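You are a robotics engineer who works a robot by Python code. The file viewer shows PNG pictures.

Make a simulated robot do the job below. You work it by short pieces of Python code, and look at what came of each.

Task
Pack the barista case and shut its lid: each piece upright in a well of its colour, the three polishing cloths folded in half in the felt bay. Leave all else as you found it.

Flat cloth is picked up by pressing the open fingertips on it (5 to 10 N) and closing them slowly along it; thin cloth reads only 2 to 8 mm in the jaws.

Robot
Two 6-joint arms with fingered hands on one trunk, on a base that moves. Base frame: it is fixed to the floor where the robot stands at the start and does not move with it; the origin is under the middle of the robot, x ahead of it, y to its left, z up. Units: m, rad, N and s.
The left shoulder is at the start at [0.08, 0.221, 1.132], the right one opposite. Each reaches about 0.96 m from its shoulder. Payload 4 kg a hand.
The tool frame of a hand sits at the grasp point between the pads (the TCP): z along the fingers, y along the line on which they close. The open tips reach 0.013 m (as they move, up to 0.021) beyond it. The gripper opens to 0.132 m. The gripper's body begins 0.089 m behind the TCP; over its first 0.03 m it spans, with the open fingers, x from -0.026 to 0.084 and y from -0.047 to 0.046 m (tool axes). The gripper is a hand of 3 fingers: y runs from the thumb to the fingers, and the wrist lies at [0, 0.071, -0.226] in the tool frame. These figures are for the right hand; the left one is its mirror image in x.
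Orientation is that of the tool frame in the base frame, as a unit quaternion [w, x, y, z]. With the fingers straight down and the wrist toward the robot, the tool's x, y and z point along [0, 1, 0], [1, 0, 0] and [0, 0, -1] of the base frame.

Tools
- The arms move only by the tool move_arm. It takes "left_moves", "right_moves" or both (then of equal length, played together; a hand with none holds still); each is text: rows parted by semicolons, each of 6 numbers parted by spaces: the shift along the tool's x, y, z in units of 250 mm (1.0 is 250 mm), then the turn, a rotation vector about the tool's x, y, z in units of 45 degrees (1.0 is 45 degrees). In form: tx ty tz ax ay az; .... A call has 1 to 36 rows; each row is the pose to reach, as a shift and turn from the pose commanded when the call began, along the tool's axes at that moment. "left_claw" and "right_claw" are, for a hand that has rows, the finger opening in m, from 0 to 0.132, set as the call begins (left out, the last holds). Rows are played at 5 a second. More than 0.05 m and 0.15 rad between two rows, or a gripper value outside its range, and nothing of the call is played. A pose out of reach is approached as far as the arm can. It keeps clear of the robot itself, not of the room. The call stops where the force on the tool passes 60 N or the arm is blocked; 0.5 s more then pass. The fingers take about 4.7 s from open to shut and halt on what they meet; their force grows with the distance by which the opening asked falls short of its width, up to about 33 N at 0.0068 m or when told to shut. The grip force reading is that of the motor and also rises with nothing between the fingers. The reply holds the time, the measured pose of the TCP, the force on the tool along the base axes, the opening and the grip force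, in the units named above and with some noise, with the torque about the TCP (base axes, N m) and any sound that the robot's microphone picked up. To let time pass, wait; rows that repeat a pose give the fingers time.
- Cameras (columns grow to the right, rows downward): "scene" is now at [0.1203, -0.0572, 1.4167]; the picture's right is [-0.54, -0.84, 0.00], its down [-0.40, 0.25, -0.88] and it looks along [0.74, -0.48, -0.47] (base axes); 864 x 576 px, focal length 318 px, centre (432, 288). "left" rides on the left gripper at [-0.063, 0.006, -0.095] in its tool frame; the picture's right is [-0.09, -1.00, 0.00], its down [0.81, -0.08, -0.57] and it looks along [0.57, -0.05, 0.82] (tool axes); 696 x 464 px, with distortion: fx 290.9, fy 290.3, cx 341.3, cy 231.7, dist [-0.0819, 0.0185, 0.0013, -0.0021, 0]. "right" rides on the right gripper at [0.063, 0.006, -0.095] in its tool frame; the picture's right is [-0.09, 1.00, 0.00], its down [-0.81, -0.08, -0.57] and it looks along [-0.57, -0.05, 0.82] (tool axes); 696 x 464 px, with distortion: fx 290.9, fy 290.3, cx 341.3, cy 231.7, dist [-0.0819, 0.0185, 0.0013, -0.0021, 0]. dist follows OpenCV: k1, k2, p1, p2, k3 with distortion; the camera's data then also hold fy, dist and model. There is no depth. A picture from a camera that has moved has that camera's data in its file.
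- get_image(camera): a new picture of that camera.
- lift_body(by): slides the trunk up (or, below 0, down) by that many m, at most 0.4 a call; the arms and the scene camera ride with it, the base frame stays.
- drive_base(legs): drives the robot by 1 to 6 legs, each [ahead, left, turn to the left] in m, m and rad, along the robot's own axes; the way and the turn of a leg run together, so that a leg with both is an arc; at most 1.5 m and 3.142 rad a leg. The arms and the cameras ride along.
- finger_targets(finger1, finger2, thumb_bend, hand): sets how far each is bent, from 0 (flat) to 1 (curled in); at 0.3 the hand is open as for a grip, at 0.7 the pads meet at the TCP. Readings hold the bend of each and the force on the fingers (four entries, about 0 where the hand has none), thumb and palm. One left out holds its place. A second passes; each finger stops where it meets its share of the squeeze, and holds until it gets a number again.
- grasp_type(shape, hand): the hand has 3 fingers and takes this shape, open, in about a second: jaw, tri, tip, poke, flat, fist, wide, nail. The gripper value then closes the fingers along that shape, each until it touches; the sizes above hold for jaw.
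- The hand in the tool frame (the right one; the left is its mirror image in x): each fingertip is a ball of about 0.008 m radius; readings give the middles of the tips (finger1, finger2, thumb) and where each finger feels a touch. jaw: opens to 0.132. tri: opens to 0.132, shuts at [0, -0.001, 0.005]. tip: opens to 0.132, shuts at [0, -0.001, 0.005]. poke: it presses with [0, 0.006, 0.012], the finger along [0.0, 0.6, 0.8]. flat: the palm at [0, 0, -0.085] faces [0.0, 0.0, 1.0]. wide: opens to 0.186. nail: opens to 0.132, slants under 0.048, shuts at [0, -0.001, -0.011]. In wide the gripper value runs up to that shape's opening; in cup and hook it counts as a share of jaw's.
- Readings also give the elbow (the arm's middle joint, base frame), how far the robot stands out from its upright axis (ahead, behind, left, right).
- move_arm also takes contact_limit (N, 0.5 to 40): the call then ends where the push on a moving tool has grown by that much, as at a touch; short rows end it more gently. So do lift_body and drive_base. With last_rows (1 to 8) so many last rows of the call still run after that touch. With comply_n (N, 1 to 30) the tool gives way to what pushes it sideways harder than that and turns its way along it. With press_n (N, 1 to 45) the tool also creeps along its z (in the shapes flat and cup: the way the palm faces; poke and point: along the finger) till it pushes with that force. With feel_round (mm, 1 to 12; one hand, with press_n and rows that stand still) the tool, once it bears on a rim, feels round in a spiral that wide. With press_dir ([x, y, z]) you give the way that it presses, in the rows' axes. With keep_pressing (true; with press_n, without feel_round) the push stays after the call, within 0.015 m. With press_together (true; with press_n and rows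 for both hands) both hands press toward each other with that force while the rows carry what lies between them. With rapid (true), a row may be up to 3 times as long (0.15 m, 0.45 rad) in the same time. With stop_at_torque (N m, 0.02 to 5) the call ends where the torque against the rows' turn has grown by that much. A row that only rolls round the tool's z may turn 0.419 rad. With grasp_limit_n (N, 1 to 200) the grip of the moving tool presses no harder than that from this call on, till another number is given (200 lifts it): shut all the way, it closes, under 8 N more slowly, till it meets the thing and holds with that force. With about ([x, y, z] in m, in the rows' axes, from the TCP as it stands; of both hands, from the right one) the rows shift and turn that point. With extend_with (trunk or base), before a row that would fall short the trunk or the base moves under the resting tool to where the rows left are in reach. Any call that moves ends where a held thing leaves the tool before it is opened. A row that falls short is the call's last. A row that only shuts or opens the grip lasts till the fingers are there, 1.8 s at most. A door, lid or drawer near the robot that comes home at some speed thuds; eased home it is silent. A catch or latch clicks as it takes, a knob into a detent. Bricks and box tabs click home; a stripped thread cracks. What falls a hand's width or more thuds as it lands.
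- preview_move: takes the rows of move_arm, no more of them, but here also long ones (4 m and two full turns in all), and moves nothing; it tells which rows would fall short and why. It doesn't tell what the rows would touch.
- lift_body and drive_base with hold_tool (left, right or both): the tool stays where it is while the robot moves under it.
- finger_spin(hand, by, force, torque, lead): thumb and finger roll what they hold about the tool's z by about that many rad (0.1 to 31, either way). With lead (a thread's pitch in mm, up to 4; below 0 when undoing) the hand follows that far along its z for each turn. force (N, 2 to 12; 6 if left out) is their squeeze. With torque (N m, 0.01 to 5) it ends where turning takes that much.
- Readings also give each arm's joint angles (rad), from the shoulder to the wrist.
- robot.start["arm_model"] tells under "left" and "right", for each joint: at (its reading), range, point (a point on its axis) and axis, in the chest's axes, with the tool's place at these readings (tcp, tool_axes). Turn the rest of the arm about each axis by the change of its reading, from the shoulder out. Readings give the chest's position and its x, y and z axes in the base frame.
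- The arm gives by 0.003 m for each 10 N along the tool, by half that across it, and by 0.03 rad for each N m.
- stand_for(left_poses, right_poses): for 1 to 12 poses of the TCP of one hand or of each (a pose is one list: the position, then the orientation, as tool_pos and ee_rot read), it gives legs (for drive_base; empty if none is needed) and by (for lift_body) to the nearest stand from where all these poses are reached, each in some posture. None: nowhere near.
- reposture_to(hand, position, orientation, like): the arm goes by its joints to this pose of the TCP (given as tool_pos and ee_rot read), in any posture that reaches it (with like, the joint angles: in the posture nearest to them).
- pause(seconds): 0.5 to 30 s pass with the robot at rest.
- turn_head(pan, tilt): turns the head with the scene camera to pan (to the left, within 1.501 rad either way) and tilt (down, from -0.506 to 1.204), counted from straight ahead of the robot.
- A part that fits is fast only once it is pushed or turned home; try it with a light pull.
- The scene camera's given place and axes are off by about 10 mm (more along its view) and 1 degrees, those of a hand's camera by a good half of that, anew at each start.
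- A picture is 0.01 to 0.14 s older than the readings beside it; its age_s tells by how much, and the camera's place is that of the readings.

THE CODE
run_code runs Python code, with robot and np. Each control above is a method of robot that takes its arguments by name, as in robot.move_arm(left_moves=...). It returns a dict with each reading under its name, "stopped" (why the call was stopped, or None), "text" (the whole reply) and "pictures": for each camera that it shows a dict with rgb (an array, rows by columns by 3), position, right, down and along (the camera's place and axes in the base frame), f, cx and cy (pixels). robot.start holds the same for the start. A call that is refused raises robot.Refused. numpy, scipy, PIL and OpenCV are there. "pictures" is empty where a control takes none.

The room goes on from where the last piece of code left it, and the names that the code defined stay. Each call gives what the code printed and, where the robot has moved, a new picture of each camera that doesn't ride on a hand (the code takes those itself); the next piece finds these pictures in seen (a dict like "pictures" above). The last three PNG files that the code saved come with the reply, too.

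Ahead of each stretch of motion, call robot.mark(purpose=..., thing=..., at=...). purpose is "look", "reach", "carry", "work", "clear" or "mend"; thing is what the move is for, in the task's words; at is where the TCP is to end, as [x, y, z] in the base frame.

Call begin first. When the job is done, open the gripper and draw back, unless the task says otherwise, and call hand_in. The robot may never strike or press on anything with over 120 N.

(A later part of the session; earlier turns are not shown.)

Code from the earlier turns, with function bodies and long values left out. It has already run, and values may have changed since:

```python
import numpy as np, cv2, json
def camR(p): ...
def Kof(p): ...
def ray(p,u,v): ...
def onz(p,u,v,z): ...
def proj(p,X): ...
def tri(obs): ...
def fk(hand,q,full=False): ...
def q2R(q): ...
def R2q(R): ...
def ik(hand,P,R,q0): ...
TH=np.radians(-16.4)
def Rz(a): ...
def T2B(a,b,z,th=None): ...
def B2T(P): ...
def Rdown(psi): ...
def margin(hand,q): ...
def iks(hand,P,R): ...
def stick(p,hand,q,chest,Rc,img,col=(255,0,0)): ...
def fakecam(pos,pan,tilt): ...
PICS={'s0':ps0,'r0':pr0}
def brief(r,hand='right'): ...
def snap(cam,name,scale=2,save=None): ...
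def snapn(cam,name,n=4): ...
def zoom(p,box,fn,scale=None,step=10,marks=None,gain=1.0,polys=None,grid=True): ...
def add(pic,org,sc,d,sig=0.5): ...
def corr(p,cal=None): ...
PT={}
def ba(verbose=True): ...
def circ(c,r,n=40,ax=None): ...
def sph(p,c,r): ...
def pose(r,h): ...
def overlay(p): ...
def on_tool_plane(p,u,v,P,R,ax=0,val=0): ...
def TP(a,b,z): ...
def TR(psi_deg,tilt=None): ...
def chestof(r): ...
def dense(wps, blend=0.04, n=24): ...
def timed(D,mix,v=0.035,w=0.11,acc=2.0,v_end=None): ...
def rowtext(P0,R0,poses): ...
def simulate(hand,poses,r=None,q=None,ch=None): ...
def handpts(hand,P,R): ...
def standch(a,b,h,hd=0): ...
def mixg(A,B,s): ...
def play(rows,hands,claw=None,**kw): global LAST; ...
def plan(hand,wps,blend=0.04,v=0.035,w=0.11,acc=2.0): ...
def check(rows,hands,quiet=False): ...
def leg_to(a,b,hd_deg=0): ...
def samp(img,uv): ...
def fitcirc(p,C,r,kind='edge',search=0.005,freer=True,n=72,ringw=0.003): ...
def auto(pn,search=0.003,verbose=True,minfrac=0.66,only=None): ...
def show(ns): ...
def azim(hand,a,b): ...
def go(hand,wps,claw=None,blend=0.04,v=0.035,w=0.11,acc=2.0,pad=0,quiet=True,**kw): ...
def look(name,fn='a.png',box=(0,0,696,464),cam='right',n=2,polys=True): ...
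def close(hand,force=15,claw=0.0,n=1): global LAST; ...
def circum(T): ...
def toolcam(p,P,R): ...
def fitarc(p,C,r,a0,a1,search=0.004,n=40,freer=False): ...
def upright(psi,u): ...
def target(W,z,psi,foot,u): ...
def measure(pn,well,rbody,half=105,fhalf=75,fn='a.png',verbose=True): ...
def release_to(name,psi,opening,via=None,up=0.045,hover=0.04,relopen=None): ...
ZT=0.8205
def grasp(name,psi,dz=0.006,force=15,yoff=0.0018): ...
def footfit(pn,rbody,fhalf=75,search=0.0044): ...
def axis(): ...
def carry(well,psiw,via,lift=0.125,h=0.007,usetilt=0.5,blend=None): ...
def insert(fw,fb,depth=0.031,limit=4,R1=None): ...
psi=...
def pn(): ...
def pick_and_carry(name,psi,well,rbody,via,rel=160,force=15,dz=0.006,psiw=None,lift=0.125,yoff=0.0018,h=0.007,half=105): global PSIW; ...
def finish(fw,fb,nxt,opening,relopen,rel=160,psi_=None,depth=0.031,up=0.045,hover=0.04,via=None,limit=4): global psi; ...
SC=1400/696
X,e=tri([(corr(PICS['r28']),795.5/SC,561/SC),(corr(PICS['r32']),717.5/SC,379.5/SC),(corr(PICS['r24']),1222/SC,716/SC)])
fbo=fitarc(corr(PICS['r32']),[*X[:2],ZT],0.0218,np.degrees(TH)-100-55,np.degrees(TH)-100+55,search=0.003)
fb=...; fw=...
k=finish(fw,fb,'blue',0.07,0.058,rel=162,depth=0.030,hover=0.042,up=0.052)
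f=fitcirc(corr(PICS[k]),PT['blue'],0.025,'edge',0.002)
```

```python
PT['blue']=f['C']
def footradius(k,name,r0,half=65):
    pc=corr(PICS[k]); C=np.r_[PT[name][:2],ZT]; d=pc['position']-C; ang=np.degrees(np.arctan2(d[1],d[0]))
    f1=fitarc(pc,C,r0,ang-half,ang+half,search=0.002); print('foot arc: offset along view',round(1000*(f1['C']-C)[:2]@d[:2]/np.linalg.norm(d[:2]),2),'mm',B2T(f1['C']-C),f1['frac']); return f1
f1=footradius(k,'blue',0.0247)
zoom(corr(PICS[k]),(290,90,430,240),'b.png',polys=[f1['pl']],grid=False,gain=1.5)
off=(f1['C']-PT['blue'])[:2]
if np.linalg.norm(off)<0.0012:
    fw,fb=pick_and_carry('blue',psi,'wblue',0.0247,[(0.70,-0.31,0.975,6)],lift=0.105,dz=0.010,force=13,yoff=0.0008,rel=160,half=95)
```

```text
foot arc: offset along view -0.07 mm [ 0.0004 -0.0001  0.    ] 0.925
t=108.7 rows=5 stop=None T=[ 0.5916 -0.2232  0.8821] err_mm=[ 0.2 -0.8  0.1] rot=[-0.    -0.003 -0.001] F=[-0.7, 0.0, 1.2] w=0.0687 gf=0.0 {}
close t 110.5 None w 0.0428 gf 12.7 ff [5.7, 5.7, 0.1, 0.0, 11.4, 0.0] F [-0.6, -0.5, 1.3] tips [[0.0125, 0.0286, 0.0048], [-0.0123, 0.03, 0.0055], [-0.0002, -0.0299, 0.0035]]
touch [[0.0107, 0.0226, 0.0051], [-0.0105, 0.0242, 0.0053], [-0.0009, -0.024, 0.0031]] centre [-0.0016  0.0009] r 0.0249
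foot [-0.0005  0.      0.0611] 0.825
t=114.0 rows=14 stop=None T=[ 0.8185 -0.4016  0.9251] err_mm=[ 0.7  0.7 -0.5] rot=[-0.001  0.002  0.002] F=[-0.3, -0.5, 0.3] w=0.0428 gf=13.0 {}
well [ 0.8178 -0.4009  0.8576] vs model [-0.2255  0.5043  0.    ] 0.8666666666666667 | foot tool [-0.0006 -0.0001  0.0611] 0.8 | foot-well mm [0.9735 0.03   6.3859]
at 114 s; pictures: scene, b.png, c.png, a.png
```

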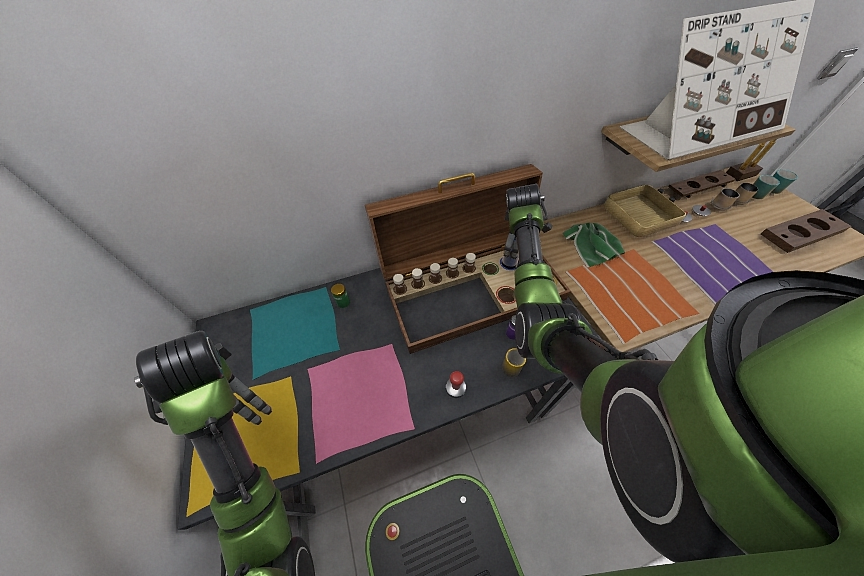

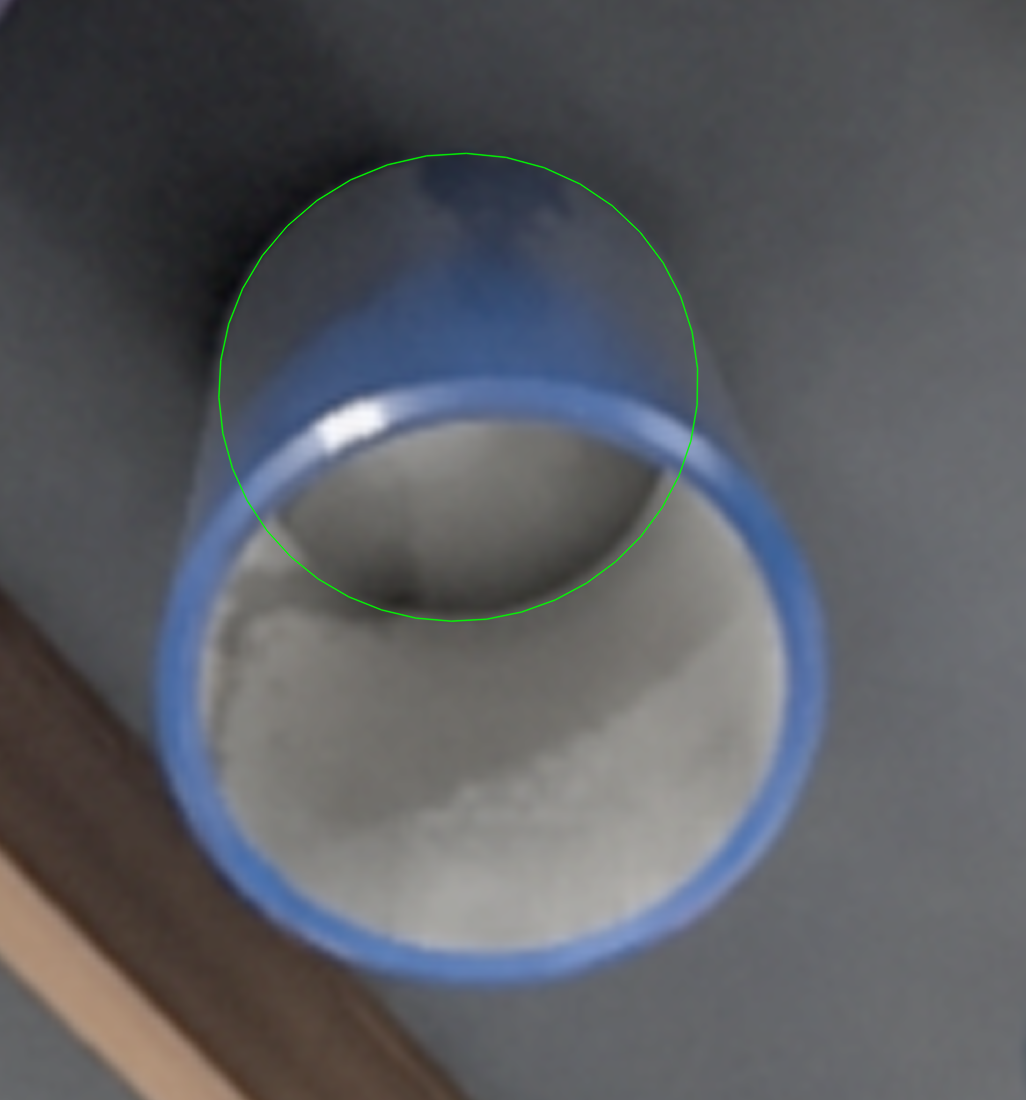

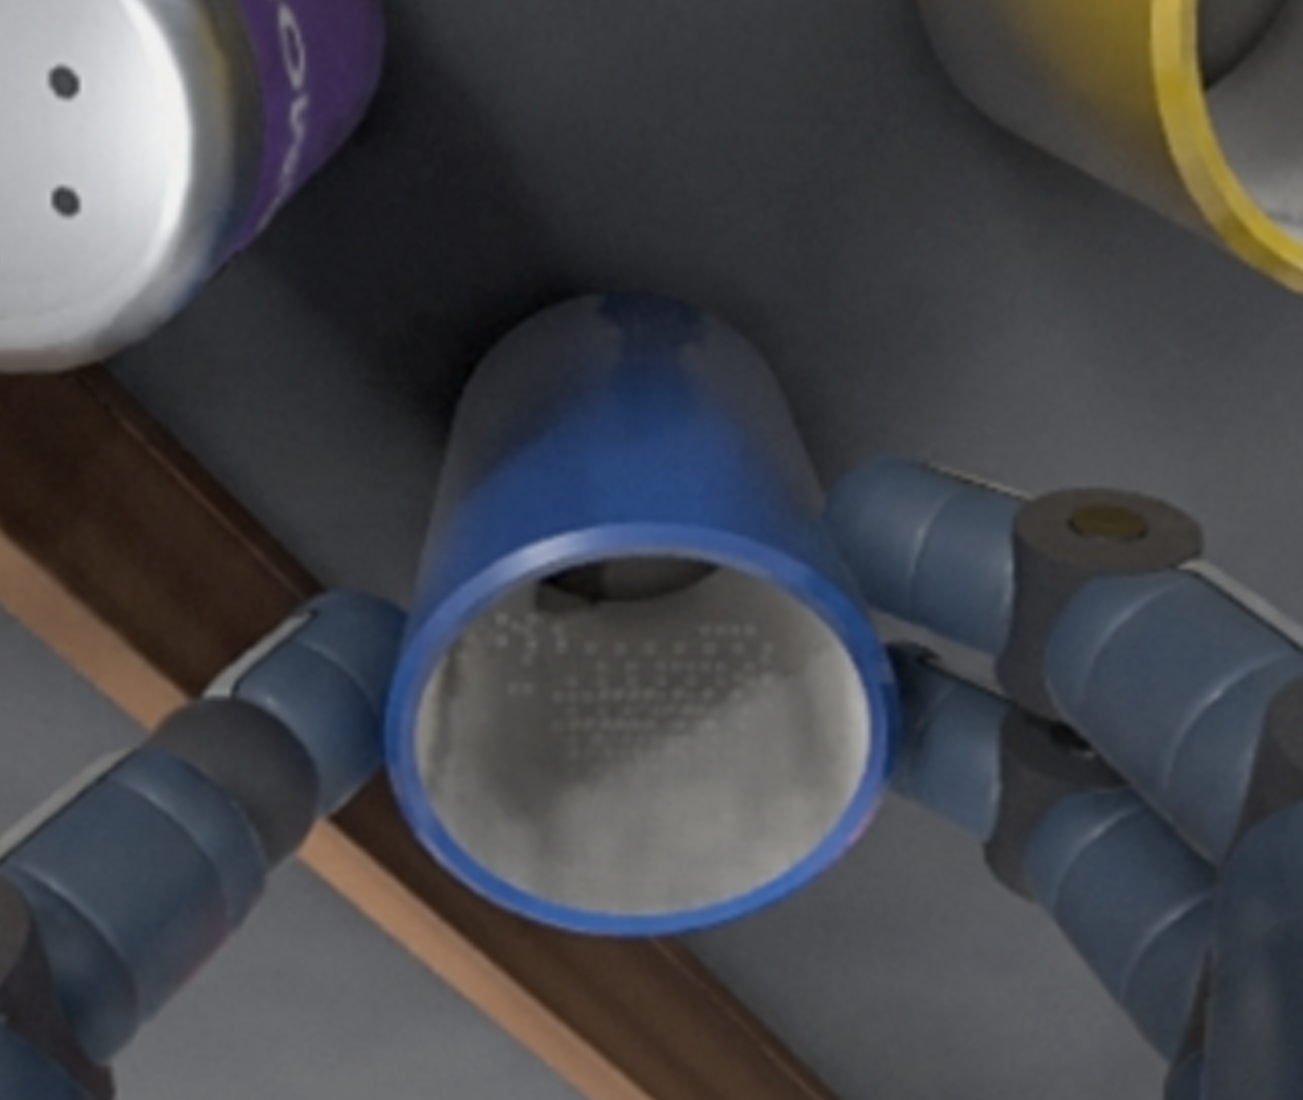

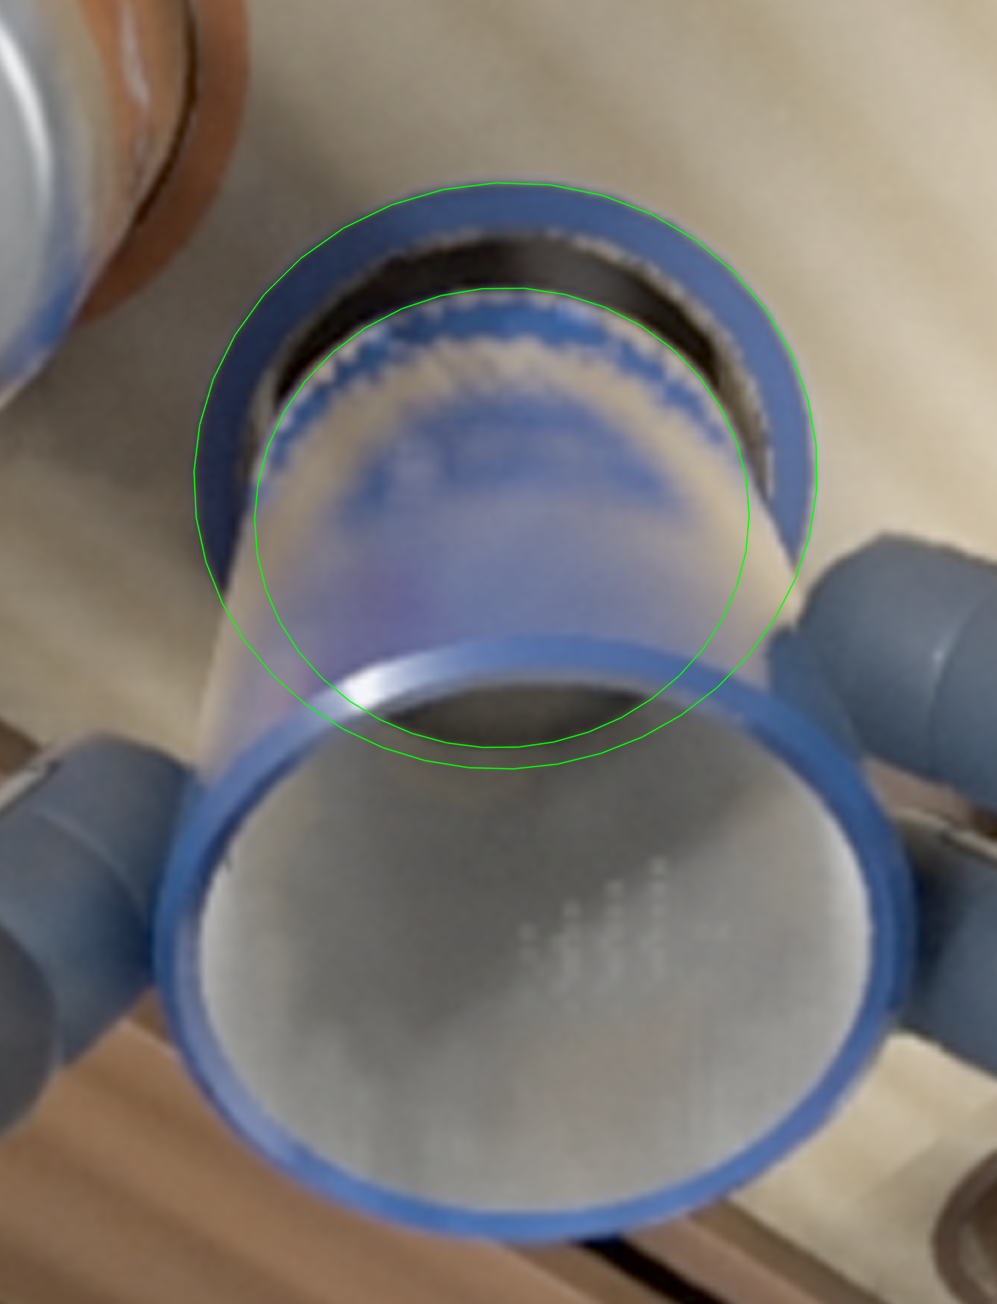

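```python
k=finish(fw,fb,'yellow',0.07,0.062,rel=160,depth=0.030,hover=0.042,up=0.05)
f=fitcirc(corr(PICS[k]),PT['yellow'],0.025,'edge',0.002); print(f, B2T(f['C']-PT['yellow']))
```

```text
insert t 116.6 None | depth 0.0288 xy err [-0.1  0.7] F [-0.6, 0.0, 1.1] [[0.0101, 0.0232, 0.005], [-0.0114, 0.0238, 0.005], [-0.0013, -0.024, 0.0026]]
psi 138.5487007326047
open 117.8 0.0612 [0.1, 0.0, 0.0, 0.0, 0.0, 0.0]
t=121.6 rows=12 stop=None T=[ 0.5041 -0.2465  0.9334] err_mm=[-0.2 -0.8 -0.5] rot=[-0.004 -0.    -0.002] F=[-0.4, 0.1, 0.9] w=0.0697 gf=0.1 {}
r40 wgreen[2.0, -0.0]r27.5 wred[1.4, 0.4]r33.4 yellow[1.1, 0.8]r25.1
{'C': array([ 0.4146, -0.3757,  0.8919]), 'r': np.float64(0.025137268633175263), 'uv': array([358.5863, 189.0006]), 'frac': np.float64(1.0), 'rms': 0.10160590572292823} [0.0011 0.0008 0.    ]
at 122 s; pictures: scene, b.png, a.png
```

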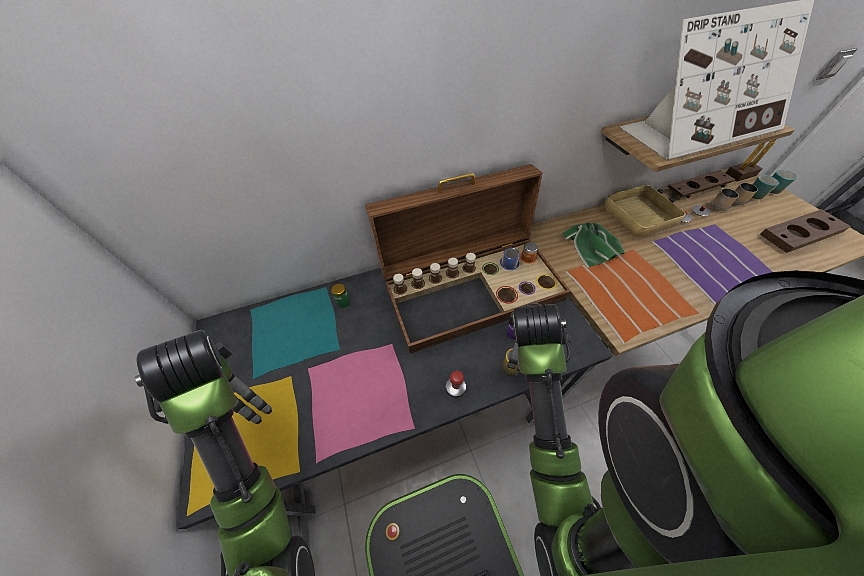

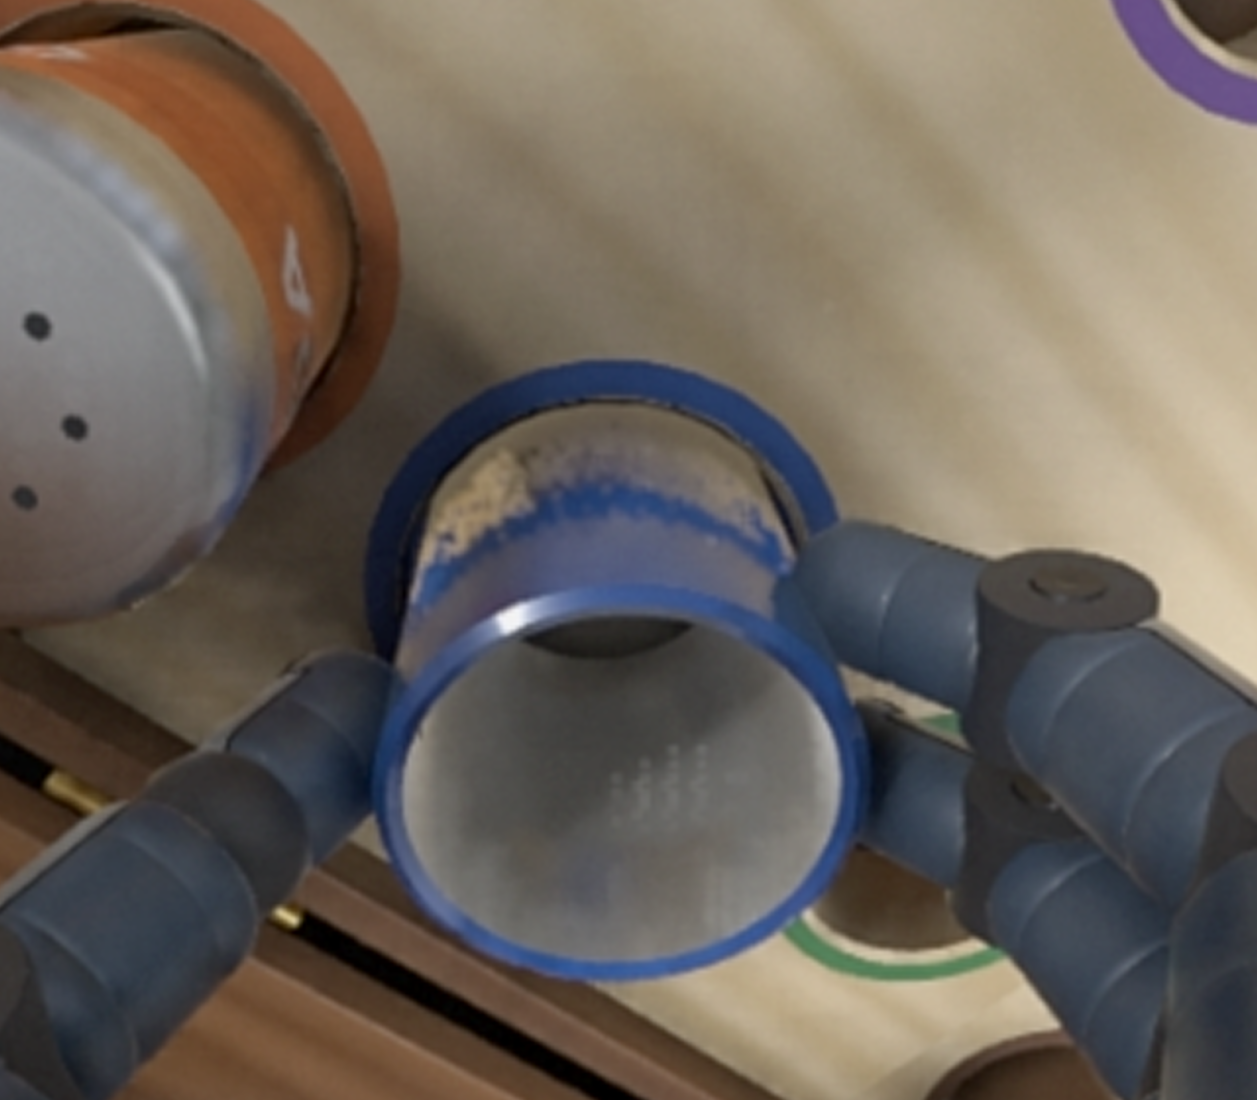

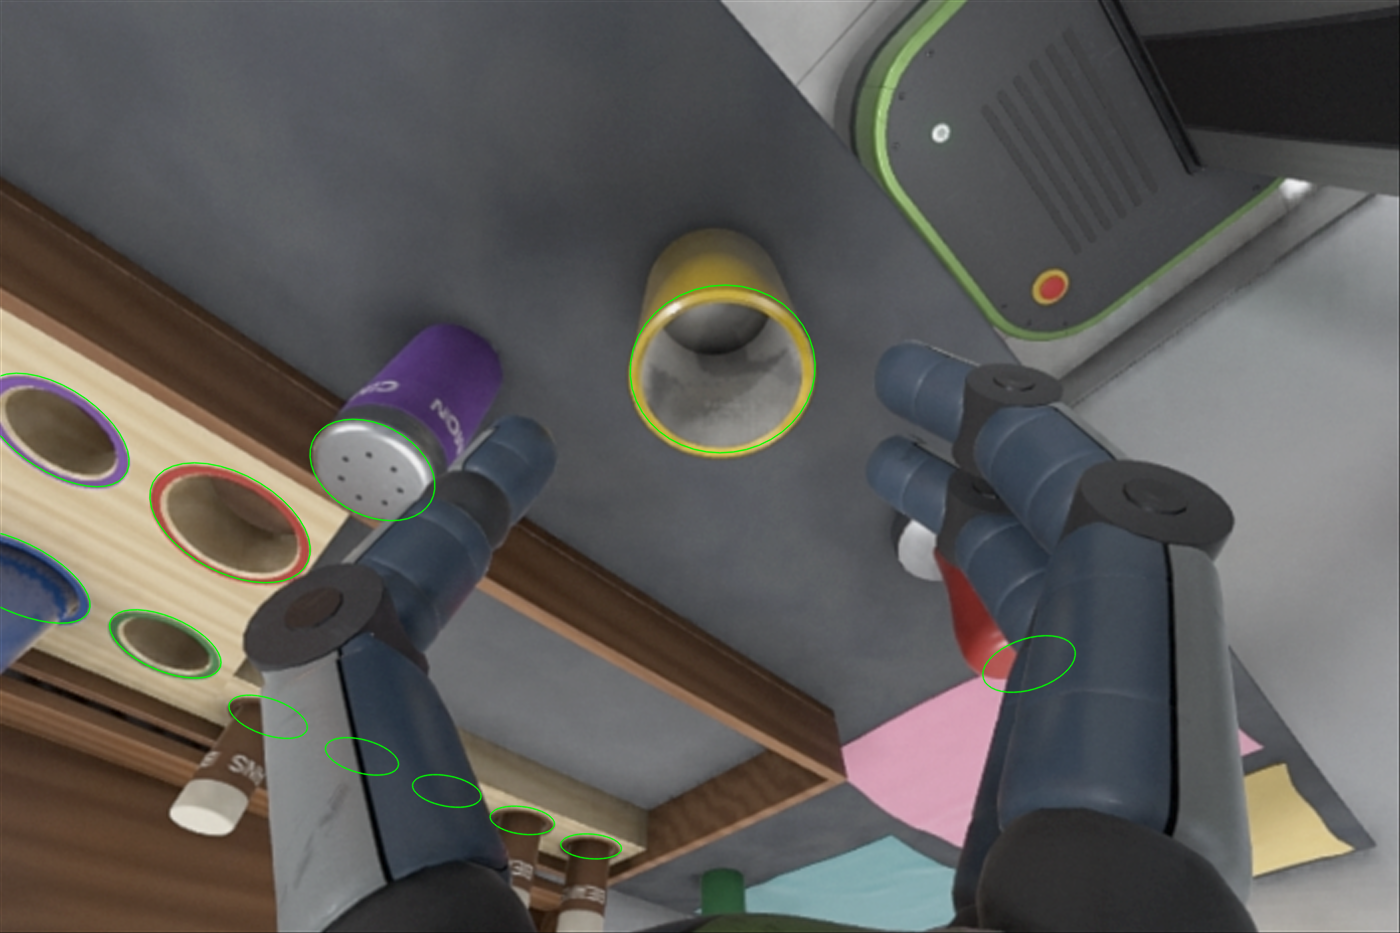

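```python
PT['yellow']=f['C']
fw,fb=pick_and_carry('yellow',psi,'wyellow',0.0247,[(0.61,-0.385,0.985,6)],lift=0.112,dz=0.010,force=13,yoff=0.0008,rel=160,half=95)
```

```text
t=122.9 rows=4 stop=None T=[ 0.5038 -0.2431  0.8812] err_mm=[-0.6  0.8 -0.7] rot=[0.002 0.001 0.   ] F=[0.3, 0.4, 1.2] w=0.0697 gf=0.2 {}
close t 124.5 None w 0.0432 gf 13.0 ff [5.4, 5.0, 0.0, 0.0, 10.6, 0.0] F [0.4, 0.5, 1.4] tips [[0.0117, 0.0303, 0.0048], [-0.0122, 0.0296, 0.0052], [-0.0005, -0.0289, 0.0042]]
touch [[0.0083, 0.0246, 0.0049], [-0.0097, 0.0242, 0.0049], [0.0011, -0.023, 0.0034]] centre [-0.0002  0.0015] r 0.0246
foot [ 0.0003 -0.0003  0.0608] 0.775
t=128.5 rows=15 stop=None T=[ 0.7067 -0.4717  0.9253] err_mm=[0.5 0.2 0. ] rot=[-0.003 -0.002  0.001] F=[-0.3, -0.2, -0.2] w=0.0428 gf=12.5 {}
well [ 0.7069 -0.4714  0.8574] vs model [0.8751 0.0803 0.    ] 0.75 | foot tool [ 0.0004 -0.0003  0.0608] 0.8 | foot-well mm [-0.3166 -0.1781  7.1281]
at 129 s; pictures: scene, c.png, a.png
```

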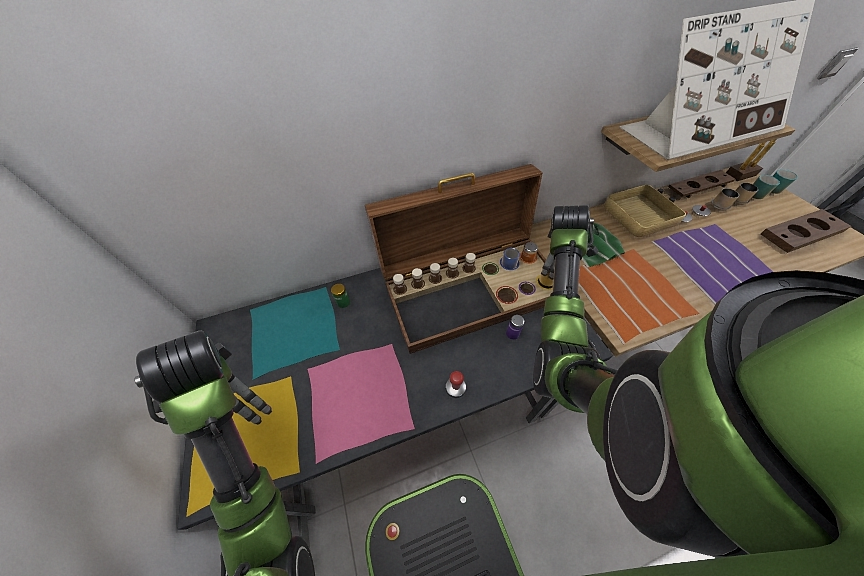

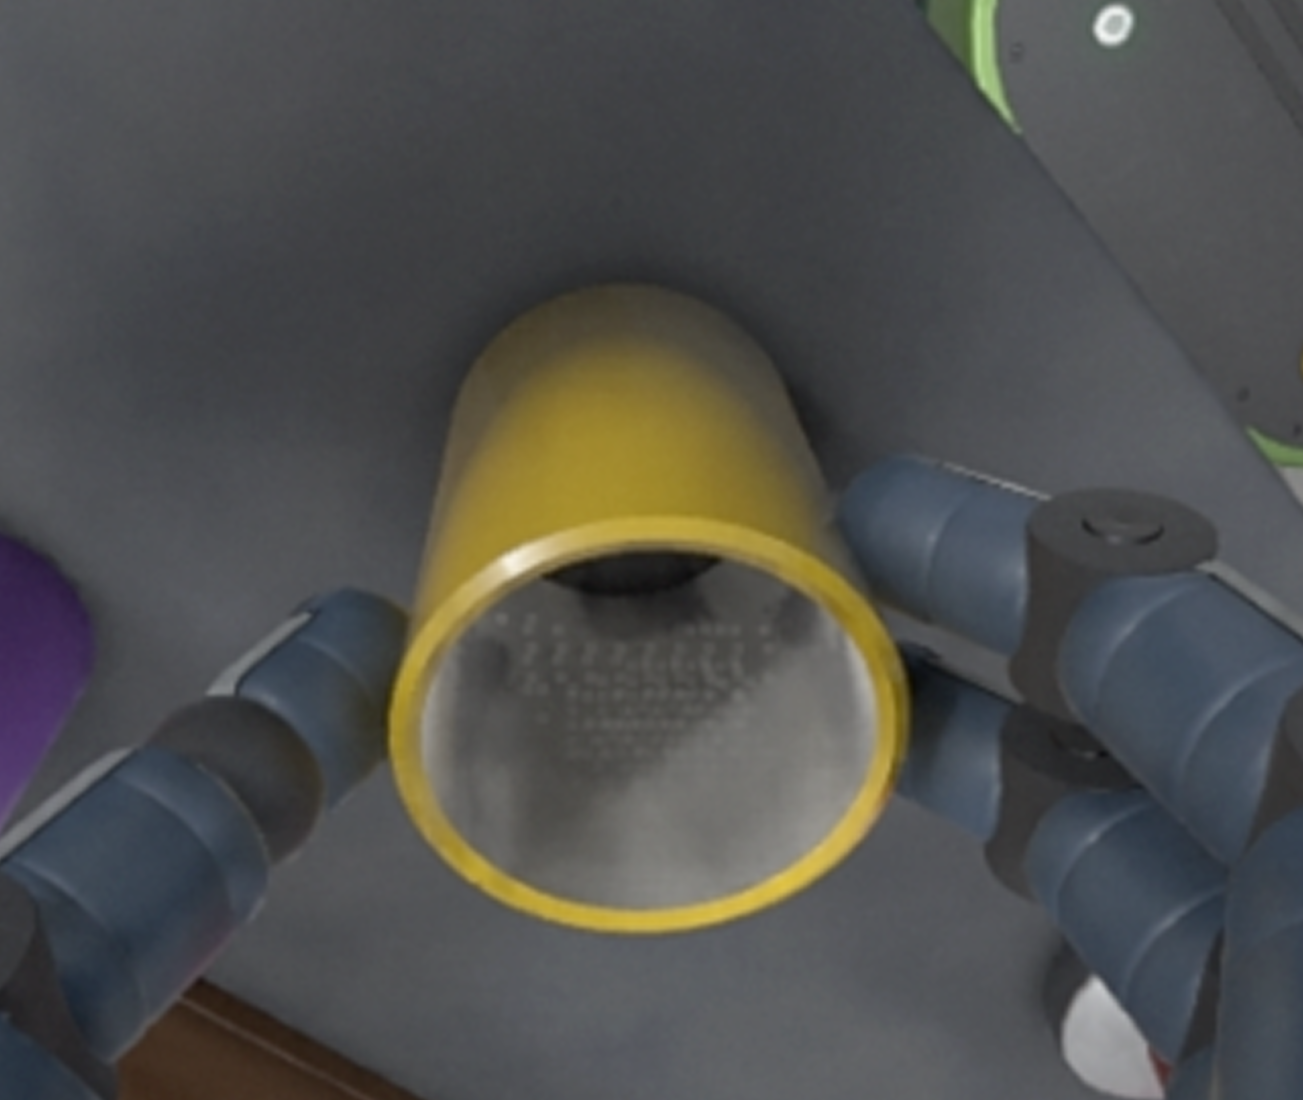

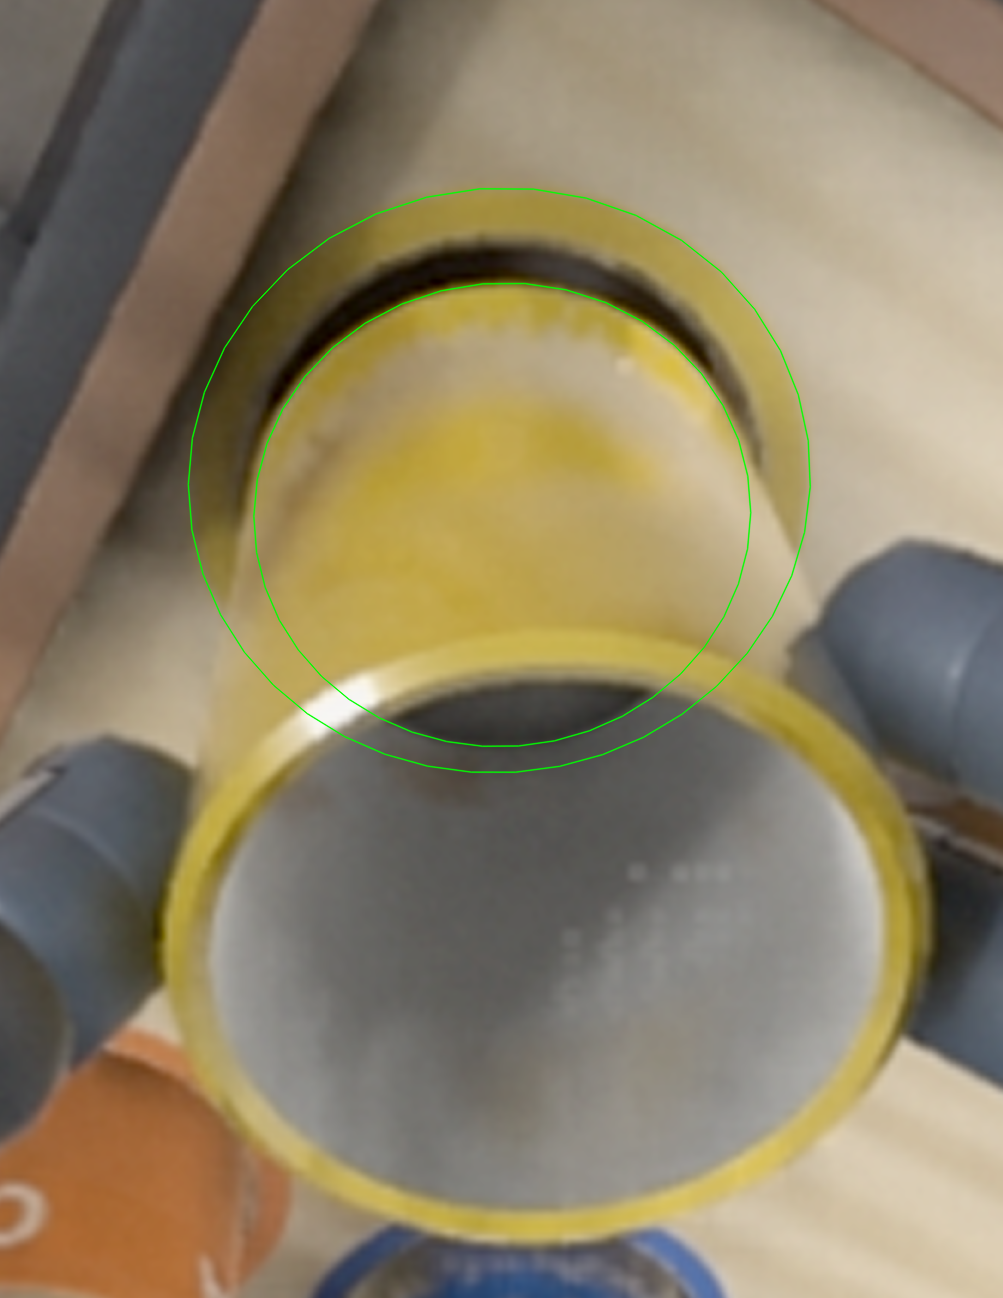

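```python
X,e=tri([(corr(PICS['r36']),491.5/SC,143/SC),(corr(PICS['r40']),371/SC,479/SC),(corr(PICS['r8']),774/SC,616/SC)]); print(B2T(X),e)
assert np.linalg.norm(X-PT['purple'])<0.005
PT['purple']=X
k=finish(fw,fb,'purple',0.058,0.062,rel=160,depth=0.0305,hover=0.042,up=0.05)
f1=footradius(k,'purple',0.0188)
```

```text
[ 0.5958 -0.2987  0.8985] [0.0001, 0.0003, 0.0003]
insert t 131.3 None | depth 0.0293 xy err [-0.1  0.4] F [0.2, -0.2, 2.0] [[0.0077, 0.0252, 0.0048], [-0.0097, 0.0236, 0.0051], [0.0016, -0.0236, 0.0039]]
psi 136.2725099262045
open 132.6 0.0609 [0.0, 0.0, 0.1, 0.0, 0.0, 0.0]
t=135.0 rows=9 stop=None T=[ 0.5973 -0.3004  0.9412] err_mm=[-0.1 -0.2  0.7] rot=[-0.     0.004  0.001] F=[0.3, 0.3, 0.9] w=0.0578 gf=0.1 {}
r44 wpurple[-0.1, 0.4]r25.8
foot arc: offset along view -0.04 mm [ 0.0005 -0.0004  0.    ] 0.95
at 135 s; pictures: scene, b.png, a.png
```

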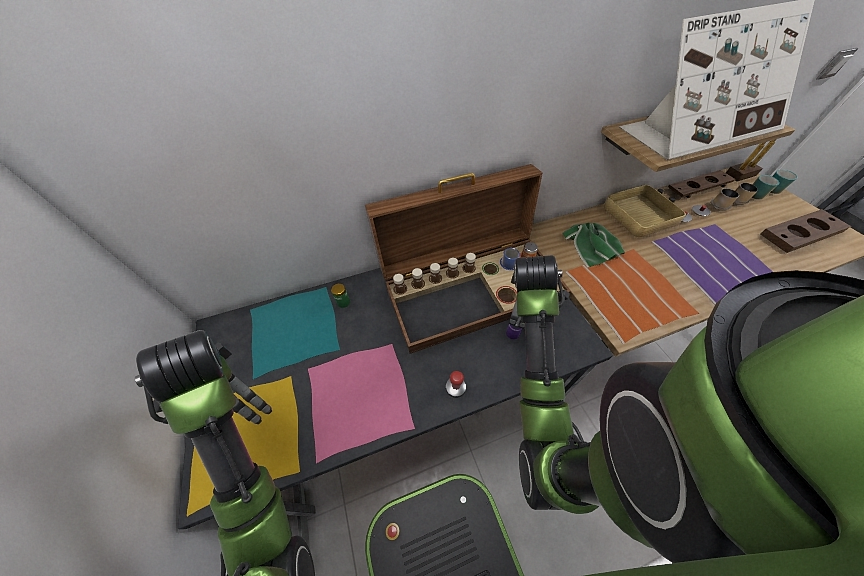

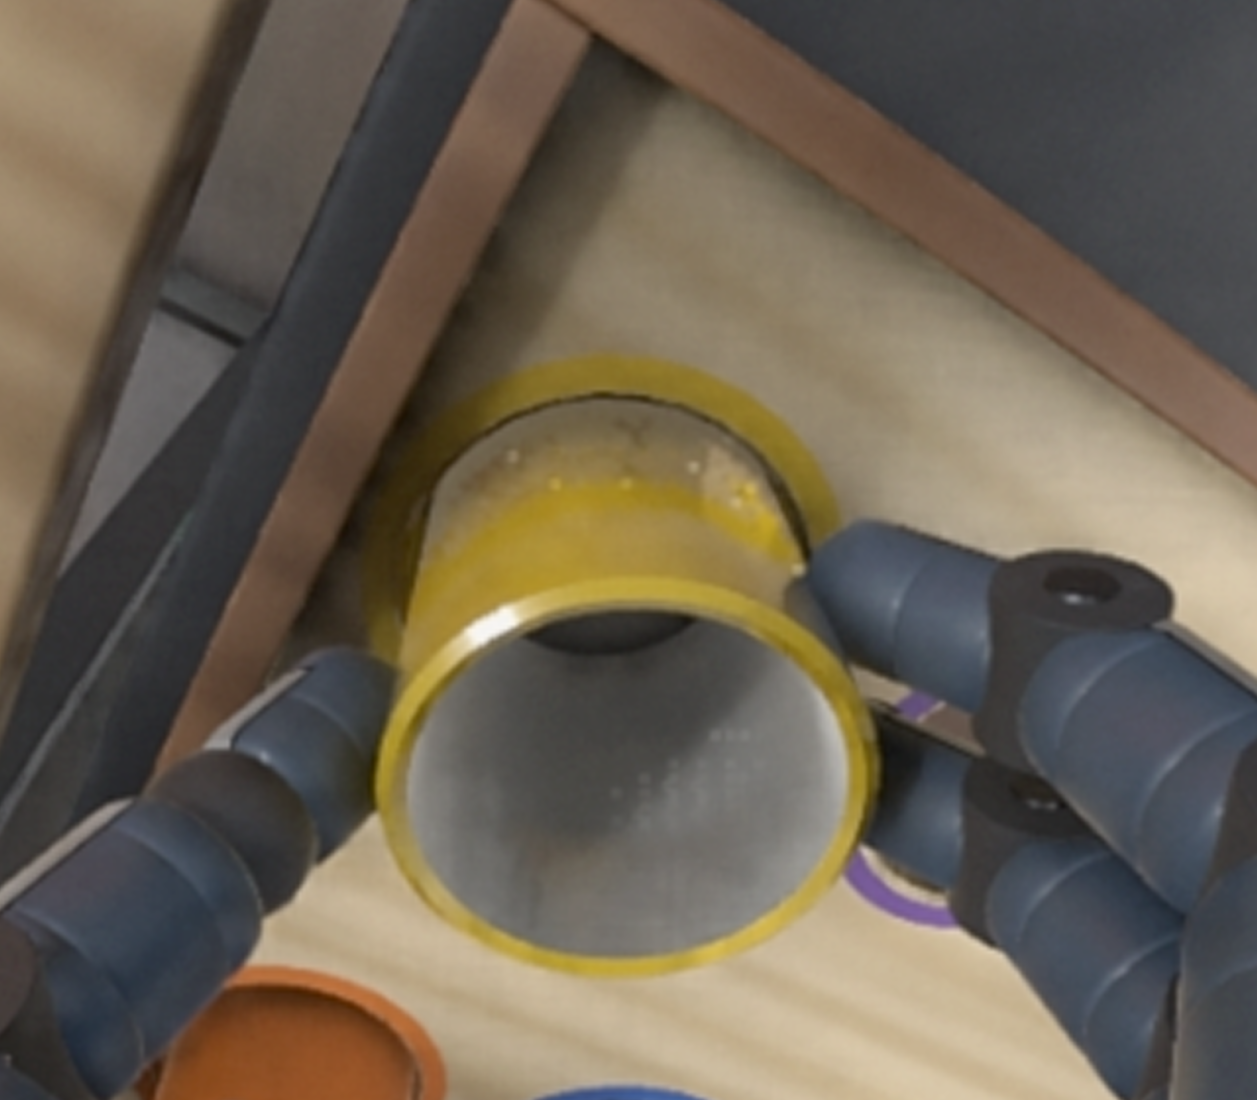

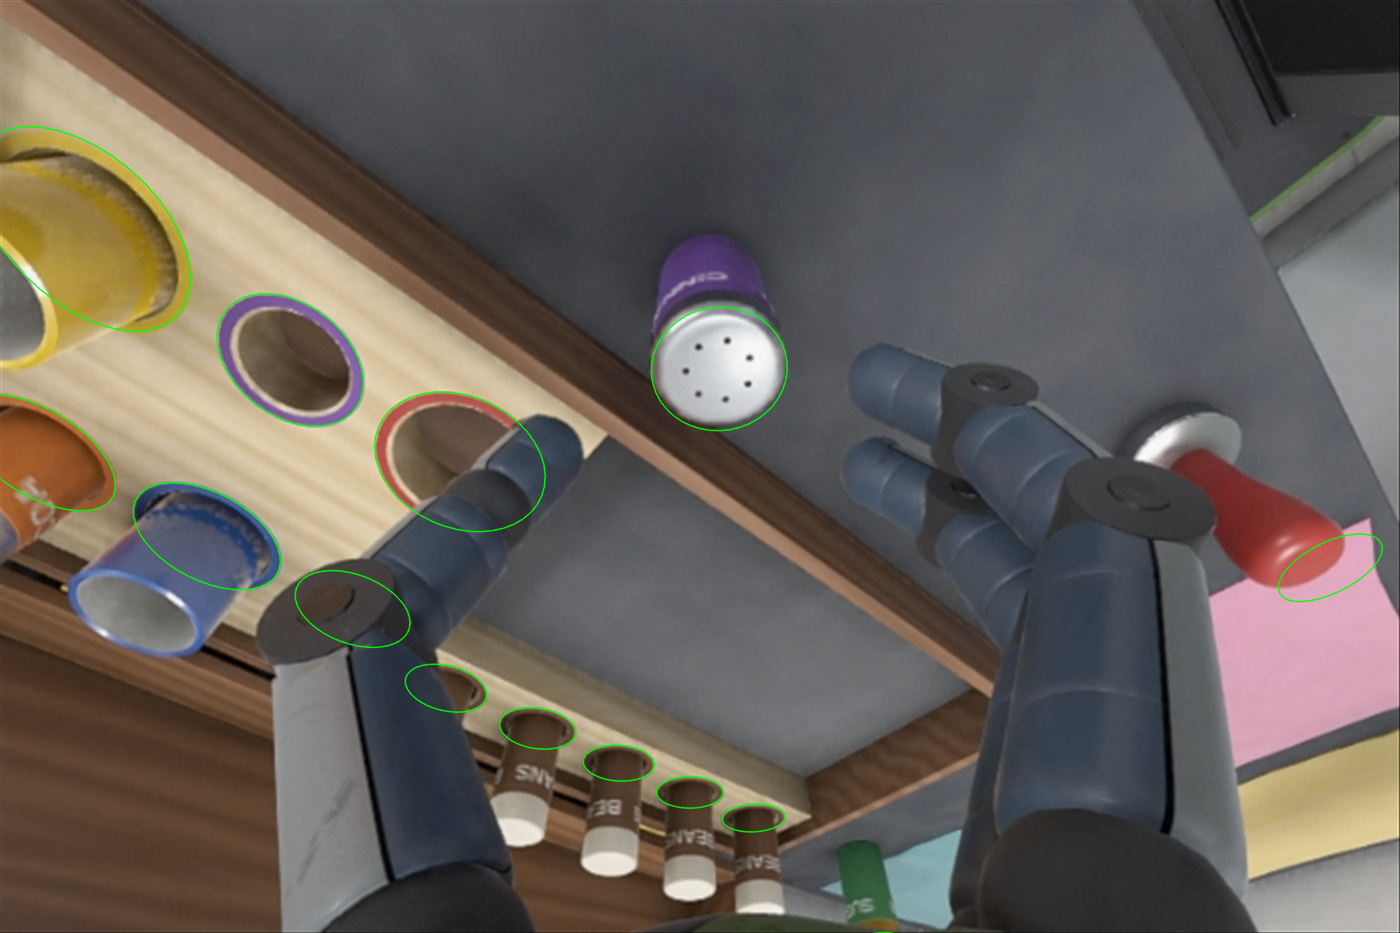

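```python
PT['purple']=PT['purple']+TP(0.0003,0,0)
fw,fb=pick_and_carry('purple',psi,'wpurple',0.0188,[(0.655,-0.36,0.965,2)],lift=0.083,dz=0.013,force=16,yoff=0.0012,rel=162,half=98)
```

```text
t=136.5 rows=5 stop=None T=[ 0.5968 -0.2994  0.8862] err_mm=[-0.2  0.1  0.7] rot=[-0.003  0.001  0.001] F=[-0.1, 0.3, 0.8] w=0.0578 gf=0.1 {}
close t 138.5 None w 0.0313 gf 13.2 ff [5.5, 5.7, 0.0, 0.0, 11.2, 0.0] F [-0.6, 0.4, 0.8] tips [[0.0116, 0.023, 0.0047], [-0.0118, 0.0237, 0.0054], [0.0009, -0.0225, 0.0034]]
touch [[0.0077, 0.0175, 0.005], [-0.0091, 0.019, 0.0049], [0.0, -0.0171, 0.0043]] centre [-0.0022  0.0015] r 0.0188
foot [-0.0005 -0.0001  0.0654] 0.875
t=140.9 rows=10 stop=None T=[ 0.7061 -0.4034  0.93  ] err_mm=[-0.1 -0.2  0.1] rot=[ 0.004 -0.002  0.004] F=[-0.6, 0.2, 0.2] w=0.0316 gf=15.7 {}
well [ 0.7069 -0.4019  0.8571] vs model [0.4246 0.1733 0.    ] 1.0 | foot tool [-0.0004 -0.0002  0.0654] 0.95 | foot-well mm [-0.3355 -0.2349  7.5323]
at 141 s; pictures: scene, c.png, a.png
```

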